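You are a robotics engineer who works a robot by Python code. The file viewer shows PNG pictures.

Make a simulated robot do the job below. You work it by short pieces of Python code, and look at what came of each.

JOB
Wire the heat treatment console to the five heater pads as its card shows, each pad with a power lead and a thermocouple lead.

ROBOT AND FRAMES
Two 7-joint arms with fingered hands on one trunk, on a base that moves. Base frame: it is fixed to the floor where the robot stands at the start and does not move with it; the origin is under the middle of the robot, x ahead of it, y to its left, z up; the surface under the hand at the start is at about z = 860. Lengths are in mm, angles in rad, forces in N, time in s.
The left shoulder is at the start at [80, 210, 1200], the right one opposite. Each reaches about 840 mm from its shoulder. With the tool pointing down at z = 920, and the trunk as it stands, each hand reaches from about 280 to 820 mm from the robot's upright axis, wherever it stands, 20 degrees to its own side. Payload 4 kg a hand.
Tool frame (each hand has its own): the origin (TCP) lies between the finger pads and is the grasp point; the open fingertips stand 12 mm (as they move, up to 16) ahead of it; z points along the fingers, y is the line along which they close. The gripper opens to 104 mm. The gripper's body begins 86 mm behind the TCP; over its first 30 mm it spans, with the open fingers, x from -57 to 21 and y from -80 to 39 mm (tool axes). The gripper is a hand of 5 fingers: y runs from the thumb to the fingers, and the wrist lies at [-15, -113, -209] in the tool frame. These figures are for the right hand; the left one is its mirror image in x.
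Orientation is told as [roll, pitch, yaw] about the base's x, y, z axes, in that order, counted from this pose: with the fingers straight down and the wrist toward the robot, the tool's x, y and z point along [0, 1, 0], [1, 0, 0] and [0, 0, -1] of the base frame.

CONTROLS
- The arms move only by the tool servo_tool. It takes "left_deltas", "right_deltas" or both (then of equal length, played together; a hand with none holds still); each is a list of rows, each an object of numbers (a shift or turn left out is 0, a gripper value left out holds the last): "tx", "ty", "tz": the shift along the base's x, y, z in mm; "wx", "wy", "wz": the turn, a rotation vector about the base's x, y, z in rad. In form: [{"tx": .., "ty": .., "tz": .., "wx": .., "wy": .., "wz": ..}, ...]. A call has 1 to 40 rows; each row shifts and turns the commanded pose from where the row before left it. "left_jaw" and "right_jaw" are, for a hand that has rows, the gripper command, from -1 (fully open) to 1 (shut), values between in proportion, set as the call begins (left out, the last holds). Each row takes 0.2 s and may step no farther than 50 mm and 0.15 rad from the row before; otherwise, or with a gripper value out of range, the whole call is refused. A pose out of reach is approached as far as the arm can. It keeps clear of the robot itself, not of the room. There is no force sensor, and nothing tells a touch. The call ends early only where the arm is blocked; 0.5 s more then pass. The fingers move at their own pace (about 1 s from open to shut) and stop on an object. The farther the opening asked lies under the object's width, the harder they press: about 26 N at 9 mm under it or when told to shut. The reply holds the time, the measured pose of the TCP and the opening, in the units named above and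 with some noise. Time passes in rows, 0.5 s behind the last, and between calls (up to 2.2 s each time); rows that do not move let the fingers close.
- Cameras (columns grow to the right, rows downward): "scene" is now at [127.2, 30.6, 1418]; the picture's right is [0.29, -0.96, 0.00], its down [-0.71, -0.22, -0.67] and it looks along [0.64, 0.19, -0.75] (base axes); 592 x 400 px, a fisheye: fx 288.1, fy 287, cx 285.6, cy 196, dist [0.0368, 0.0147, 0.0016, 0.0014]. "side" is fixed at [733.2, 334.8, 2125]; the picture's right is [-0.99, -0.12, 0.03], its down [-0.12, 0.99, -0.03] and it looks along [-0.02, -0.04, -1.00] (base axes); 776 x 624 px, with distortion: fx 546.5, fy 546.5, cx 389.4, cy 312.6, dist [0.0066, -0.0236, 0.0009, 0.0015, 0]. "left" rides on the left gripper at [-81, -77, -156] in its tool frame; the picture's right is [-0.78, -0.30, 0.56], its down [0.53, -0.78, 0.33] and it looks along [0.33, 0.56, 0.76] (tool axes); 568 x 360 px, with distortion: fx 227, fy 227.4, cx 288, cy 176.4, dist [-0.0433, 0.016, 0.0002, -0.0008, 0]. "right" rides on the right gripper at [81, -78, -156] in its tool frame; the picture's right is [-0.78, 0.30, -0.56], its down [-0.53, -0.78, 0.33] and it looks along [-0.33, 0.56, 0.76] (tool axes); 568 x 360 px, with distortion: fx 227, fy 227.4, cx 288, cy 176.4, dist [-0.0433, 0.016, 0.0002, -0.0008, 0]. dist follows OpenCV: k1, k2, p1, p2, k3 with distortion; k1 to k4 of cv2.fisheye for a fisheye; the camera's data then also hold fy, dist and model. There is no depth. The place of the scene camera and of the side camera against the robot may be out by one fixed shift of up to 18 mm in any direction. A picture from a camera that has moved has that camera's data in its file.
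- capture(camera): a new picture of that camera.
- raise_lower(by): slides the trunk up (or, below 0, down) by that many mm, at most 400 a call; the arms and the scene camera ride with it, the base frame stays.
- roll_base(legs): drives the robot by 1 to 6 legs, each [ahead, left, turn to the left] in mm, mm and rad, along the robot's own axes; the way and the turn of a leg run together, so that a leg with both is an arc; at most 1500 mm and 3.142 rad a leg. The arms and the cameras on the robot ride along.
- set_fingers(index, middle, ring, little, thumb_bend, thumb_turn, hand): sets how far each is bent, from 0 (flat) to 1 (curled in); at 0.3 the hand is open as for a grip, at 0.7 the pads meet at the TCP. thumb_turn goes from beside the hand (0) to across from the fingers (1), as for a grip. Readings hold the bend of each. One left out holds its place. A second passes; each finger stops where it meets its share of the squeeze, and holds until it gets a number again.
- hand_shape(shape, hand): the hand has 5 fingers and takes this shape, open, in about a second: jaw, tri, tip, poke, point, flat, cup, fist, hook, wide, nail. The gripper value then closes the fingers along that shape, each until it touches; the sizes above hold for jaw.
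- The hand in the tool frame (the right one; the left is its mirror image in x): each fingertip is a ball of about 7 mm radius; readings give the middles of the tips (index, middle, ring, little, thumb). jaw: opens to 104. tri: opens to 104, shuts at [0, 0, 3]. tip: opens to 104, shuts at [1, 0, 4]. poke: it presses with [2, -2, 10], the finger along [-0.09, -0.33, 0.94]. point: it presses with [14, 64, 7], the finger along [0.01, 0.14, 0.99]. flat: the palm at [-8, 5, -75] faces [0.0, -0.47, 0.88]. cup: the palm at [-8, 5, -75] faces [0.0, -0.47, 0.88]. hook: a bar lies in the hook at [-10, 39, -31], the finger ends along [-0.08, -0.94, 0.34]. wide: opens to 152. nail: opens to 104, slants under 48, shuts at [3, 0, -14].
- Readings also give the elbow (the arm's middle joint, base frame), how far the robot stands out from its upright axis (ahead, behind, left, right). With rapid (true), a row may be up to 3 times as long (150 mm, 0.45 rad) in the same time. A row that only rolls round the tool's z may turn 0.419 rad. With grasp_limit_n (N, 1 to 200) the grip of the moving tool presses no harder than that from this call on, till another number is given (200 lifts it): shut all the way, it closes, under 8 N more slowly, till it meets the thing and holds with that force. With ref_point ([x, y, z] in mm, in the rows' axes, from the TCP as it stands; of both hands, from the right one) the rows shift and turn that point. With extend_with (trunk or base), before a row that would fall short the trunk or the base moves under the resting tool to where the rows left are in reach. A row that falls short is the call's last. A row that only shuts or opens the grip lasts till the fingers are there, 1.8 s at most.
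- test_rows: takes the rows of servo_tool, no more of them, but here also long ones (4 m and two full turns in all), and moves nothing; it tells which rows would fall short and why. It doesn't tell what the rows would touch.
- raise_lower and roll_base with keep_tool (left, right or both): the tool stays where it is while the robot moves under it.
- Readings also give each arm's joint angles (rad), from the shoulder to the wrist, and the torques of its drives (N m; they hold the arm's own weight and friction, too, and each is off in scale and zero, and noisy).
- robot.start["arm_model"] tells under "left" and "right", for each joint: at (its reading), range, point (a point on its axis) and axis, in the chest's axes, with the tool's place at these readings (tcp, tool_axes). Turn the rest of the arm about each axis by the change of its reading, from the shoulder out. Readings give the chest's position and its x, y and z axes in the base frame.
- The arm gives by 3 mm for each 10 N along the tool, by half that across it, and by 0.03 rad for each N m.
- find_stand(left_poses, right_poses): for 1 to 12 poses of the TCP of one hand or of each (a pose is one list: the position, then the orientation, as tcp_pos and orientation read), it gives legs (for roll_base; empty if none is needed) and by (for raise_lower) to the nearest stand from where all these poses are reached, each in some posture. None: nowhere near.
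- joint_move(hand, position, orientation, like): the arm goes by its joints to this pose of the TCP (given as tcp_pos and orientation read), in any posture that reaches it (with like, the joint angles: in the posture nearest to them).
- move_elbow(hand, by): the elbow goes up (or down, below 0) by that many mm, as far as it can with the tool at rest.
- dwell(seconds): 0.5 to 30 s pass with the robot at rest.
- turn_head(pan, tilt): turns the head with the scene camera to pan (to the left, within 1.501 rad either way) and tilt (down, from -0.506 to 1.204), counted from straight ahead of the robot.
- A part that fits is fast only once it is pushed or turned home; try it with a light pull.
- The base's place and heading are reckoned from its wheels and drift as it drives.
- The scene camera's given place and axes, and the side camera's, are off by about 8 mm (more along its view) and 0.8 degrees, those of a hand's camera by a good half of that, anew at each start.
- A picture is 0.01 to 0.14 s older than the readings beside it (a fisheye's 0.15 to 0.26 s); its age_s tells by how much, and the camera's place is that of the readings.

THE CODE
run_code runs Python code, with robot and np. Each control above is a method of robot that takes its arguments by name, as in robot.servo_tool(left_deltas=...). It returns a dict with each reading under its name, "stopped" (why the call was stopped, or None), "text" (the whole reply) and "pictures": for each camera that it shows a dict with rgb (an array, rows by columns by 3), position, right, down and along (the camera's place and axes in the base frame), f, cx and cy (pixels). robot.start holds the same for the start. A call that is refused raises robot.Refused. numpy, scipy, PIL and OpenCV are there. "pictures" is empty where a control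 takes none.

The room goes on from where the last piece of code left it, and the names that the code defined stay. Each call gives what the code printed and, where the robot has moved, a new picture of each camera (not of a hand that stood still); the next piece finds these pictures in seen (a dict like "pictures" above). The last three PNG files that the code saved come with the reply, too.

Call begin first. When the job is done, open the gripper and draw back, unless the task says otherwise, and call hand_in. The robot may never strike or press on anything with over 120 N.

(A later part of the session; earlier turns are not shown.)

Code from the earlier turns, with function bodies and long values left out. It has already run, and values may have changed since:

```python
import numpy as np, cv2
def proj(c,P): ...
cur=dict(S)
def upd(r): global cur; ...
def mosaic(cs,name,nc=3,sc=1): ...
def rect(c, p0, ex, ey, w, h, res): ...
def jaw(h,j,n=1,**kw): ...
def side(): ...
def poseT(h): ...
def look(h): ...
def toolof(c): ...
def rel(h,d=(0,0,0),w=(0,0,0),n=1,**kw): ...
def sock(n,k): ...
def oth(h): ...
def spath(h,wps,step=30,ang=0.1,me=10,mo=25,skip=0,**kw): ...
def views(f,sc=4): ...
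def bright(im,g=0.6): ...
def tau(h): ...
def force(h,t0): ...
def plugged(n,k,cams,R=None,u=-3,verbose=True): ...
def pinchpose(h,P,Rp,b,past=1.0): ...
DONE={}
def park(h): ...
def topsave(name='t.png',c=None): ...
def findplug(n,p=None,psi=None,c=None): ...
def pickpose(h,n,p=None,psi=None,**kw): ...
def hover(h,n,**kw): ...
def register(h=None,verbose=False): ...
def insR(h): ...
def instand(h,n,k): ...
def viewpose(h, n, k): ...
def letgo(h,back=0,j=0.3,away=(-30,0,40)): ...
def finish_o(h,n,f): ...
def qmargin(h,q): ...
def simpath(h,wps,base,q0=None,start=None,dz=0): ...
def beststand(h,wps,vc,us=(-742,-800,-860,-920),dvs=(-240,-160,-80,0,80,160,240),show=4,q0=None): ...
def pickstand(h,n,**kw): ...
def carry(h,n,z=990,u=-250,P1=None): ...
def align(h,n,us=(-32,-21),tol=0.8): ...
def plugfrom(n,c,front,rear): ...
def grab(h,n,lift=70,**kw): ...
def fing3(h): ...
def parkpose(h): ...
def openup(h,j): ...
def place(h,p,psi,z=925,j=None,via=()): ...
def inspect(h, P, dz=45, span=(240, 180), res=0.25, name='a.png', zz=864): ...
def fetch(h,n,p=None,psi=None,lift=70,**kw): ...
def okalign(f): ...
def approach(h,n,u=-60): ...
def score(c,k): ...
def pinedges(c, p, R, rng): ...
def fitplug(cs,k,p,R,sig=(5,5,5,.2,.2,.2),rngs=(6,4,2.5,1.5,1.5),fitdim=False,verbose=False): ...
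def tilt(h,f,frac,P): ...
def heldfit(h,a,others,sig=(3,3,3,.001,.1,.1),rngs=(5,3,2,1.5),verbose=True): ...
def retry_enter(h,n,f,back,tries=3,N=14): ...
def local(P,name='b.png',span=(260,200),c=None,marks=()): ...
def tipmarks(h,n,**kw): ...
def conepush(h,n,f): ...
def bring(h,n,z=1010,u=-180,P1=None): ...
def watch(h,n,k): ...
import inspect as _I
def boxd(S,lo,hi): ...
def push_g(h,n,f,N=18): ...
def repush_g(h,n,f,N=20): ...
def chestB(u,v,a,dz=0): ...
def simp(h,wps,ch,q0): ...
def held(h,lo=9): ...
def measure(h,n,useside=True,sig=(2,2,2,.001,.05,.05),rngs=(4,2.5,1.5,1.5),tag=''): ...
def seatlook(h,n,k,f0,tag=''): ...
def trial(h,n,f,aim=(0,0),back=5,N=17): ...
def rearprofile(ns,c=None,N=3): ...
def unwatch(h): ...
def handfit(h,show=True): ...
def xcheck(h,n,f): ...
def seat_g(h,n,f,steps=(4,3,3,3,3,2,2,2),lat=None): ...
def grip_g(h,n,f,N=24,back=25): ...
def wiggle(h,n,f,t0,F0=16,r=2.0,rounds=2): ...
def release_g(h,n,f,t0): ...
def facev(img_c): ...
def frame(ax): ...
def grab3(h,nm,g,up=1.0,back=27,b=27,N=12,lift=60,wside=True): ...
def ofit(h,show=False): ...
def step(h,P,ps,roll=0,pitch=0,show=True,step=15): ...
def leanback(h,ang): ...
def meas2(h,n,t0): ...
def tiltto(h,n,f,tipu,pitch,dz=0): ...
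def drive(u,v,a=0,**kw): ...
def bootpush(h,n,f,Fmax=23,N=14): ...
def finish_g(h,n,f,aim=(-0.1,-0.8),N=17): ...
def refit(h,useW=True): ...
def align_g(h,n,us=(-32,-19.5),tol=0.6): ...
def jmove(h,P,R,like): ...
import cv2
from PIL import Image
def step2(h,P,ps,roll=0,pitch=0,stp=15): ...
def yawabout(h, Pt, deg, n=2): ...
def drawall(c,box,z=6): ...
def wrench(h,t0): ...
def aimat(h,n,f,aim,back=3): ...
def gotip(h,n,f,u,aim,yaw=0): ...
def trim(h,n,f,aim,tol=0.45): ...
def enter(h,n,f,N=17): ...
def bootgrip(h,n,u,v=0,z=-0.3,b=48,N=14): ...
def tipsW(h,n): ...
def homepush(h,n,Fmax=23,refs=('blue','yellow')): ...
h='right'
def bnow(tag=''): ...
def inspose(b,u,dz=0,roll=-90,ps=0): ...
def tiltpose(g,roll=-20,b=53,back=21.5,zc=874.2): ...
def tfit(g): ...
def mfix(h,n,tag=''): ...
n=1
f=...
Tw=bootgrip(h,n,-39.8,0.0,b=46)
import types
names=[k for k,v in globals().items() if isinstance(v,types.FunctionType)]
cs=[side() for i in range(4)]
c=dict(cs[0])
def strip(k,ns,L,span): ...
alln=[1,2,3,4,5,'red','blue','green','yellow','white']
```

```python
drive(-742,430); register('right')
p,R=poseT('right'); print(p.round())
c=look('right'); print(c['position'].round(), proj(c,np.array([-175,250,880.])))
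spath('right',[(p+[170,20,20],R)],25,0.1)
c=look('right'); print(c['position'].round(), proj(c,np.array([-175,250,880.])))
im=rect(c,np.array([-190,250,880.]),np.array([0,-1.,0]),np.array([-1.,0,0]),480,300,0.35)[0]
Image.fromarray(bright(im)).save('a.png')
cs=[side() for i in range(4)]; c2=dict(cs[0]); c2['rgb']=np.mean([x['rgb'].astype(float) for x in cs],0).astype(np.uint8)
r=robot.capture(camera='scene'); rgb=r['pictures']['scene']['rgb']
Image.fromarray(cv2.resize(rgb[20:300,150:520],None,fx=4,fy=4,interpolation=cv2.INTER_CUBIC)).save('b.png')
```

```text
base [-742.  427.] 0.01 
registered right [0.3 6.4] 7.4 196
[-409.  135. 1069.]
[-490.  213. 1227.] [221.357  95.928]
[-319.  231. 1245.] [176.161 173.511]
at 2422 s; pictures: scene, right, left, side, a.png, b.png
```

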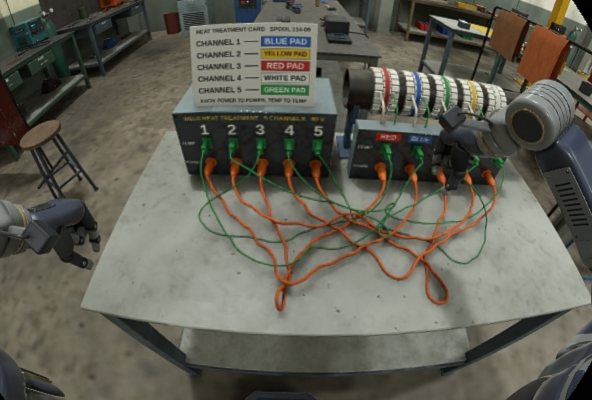

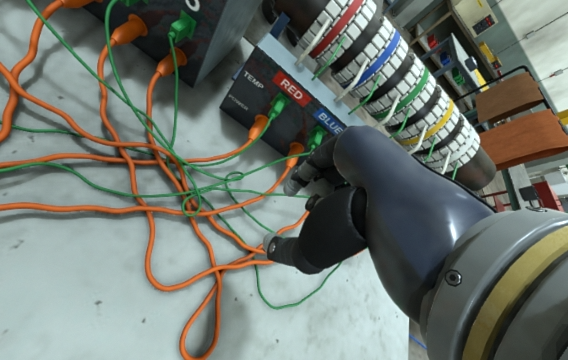

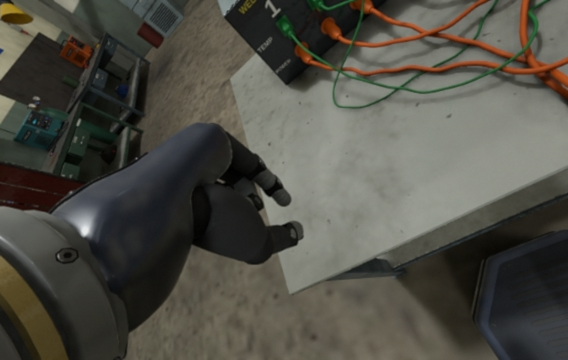

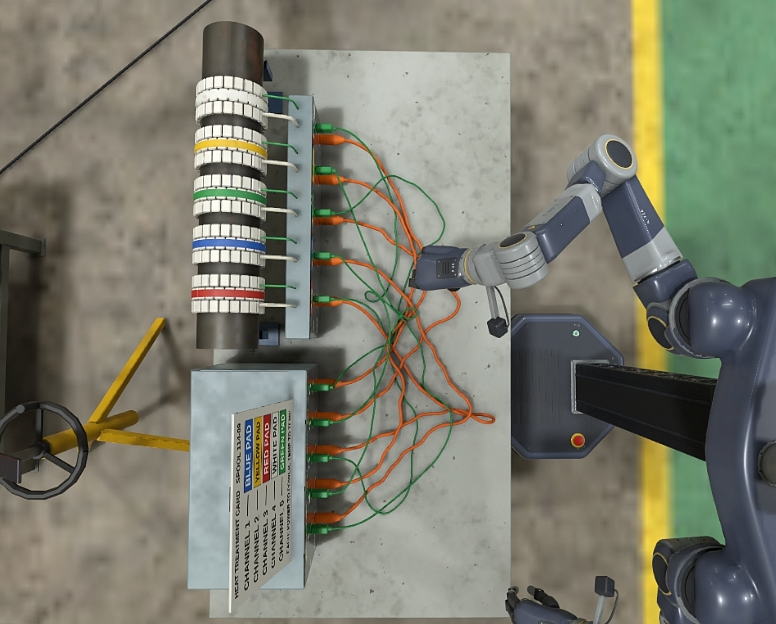

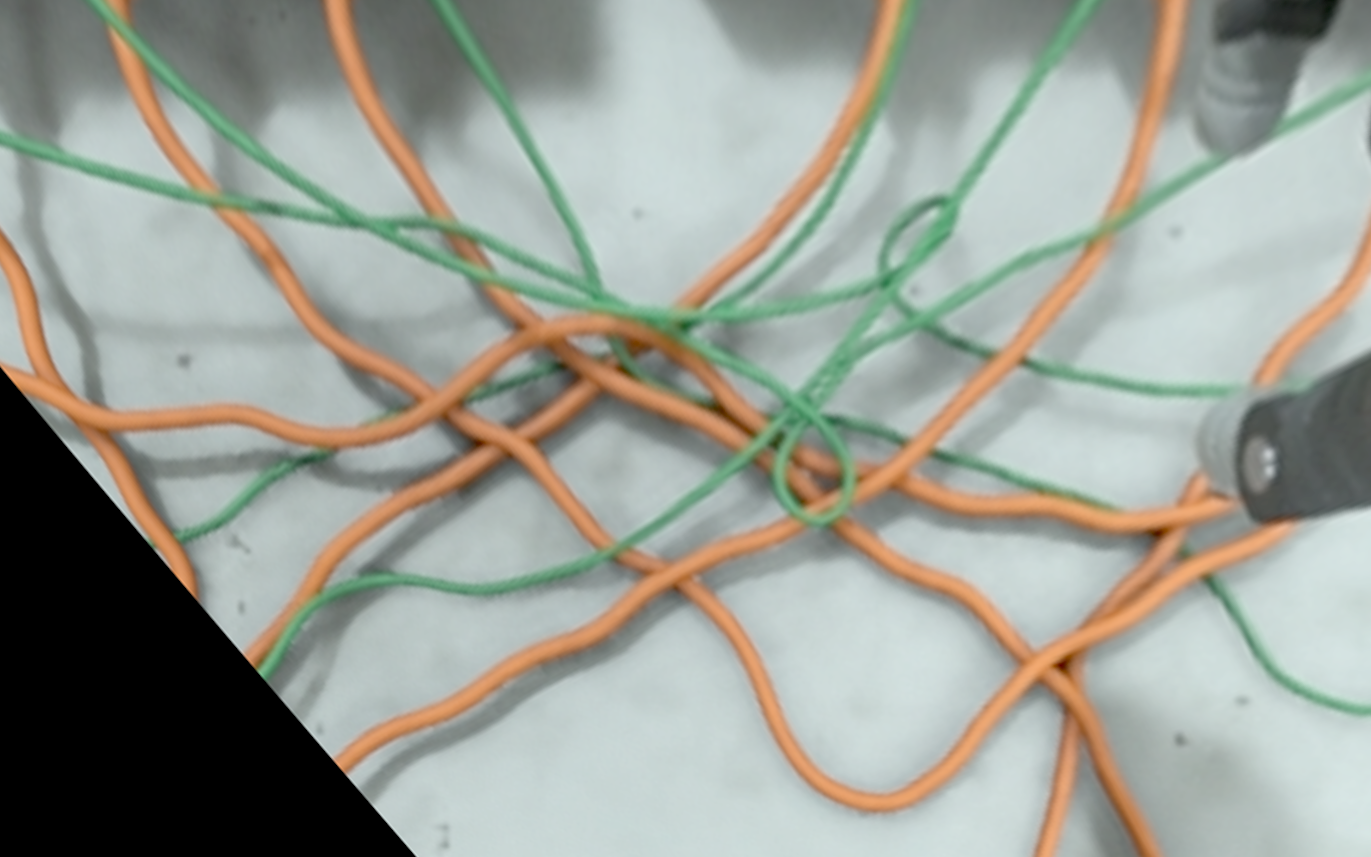

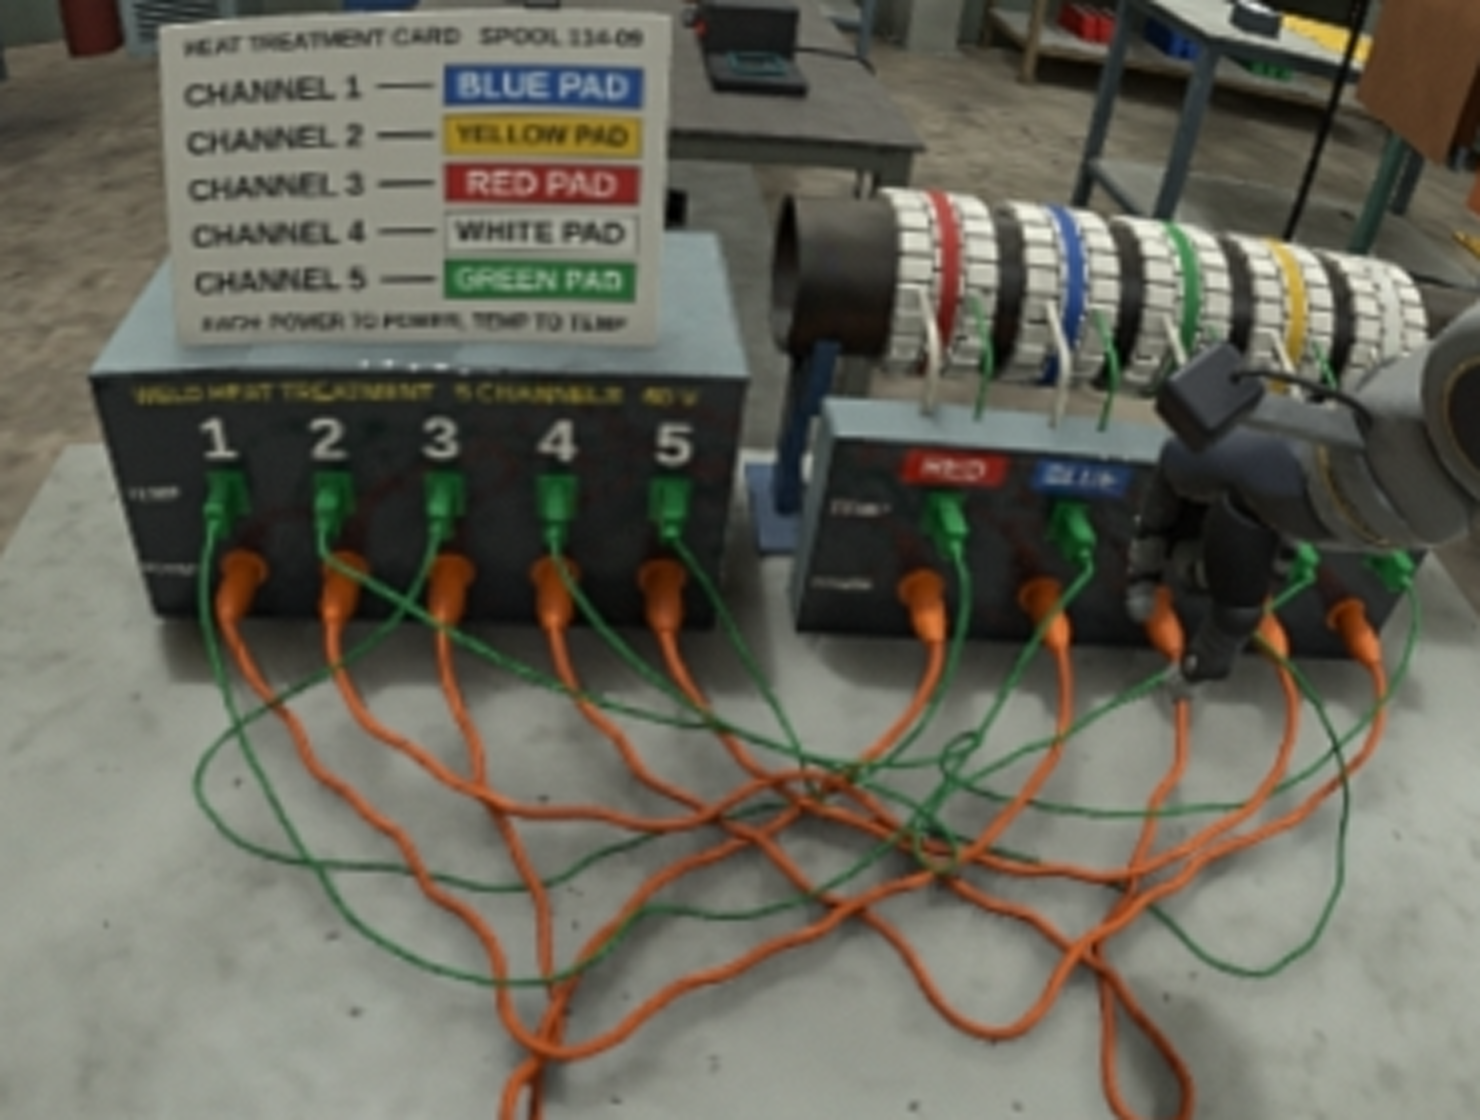

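```python
park('right')
drive(-900,300)
for hh in ('left','right'): jaw(hh,-1.0,3,grasp_limit_n=200)
upd(robot.dwell(seconds=8))
print(cur['left_gripper_width'],cur['right_gripper_width'],poseT('left')[0].round(),poseT('right')[0].round())
cs=[side() for i in range(4)]; c=dict(cs[0]); c['rgb']=np.mean([x['rgb'].astype(float) for x in cs],0).astype(np.uint8)
Image.fromarray(np.vstack([strip('g',alln,34,70),strip('o',alln,56,90)])).save('a.png'); topsave()
```

```text
base [-899.  298.] 0.01 
99.5 99.2 [-572.  602. 1068.] [-571.    0. 1072.]
at 2441 s; pictures: scene, right, left, side, a.png, t.png
```

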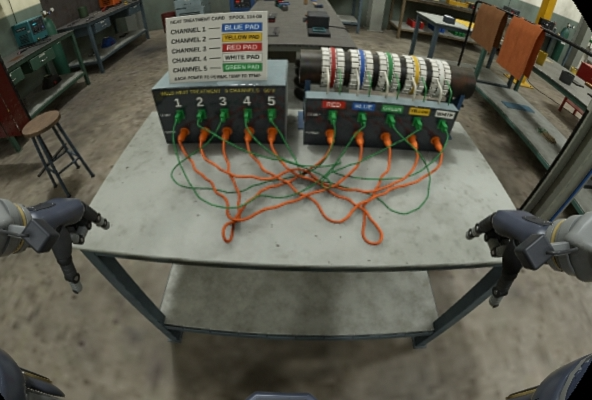

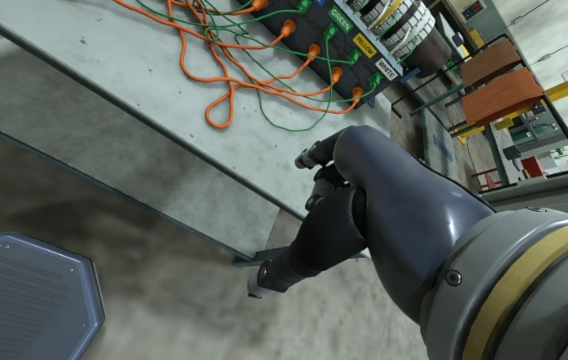

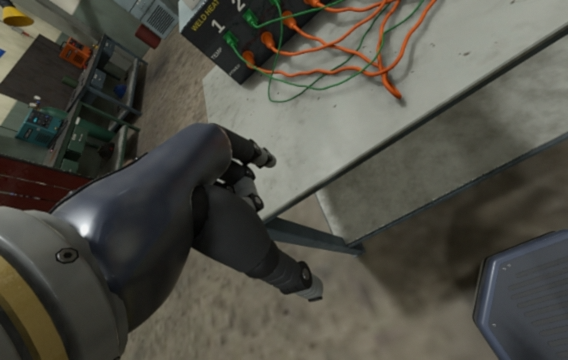

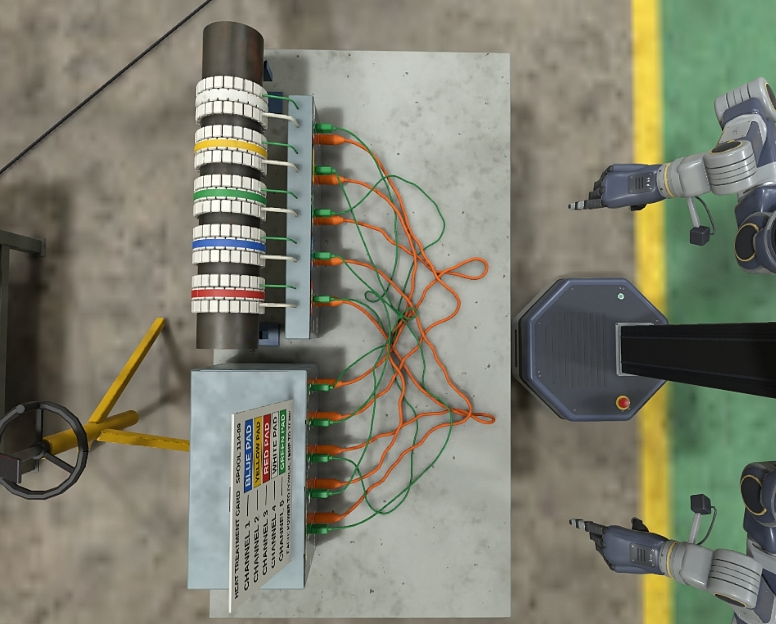

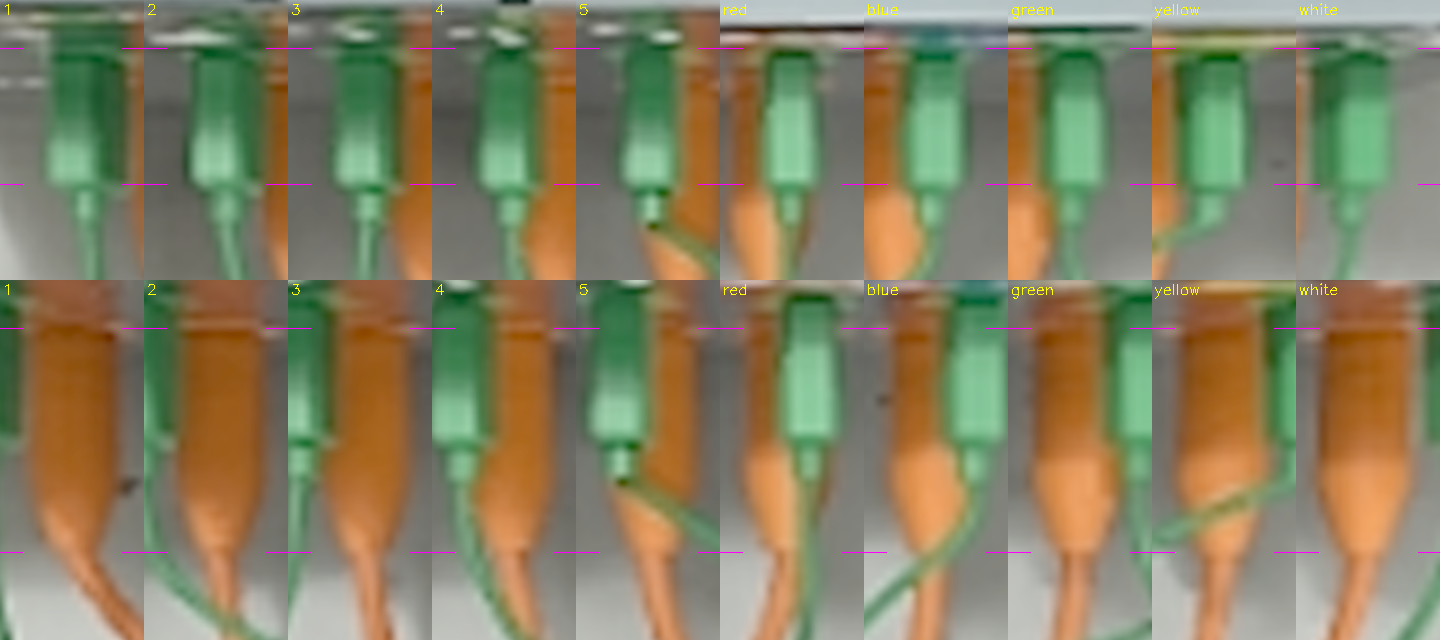

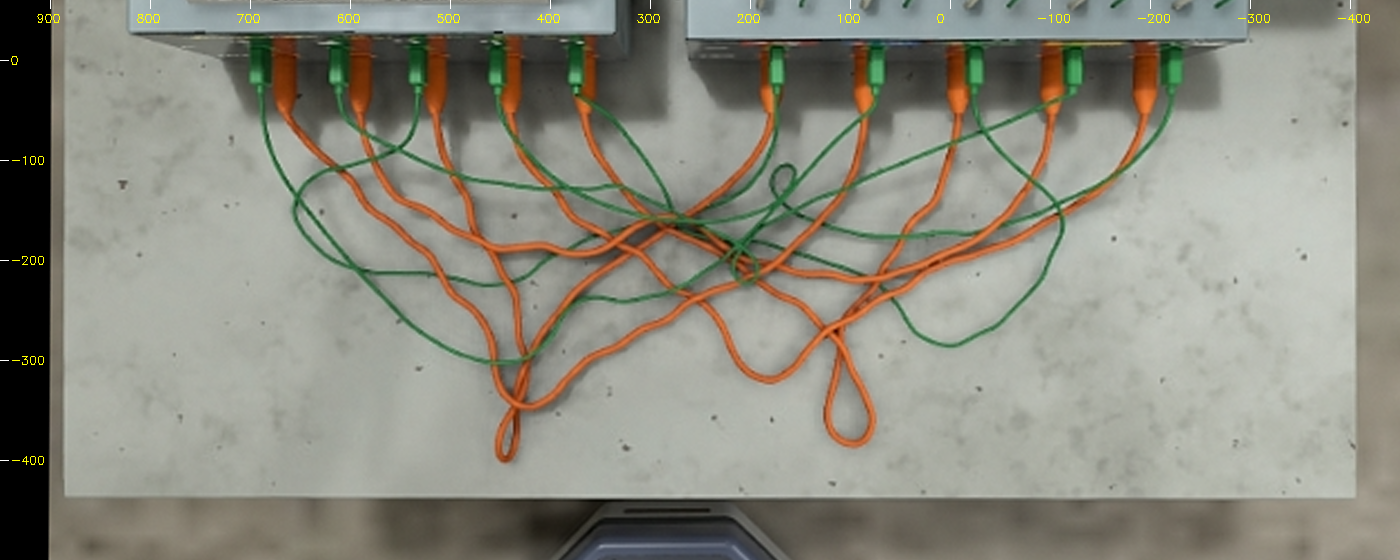

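Request:
hand_in()

```text
Handed in.
```

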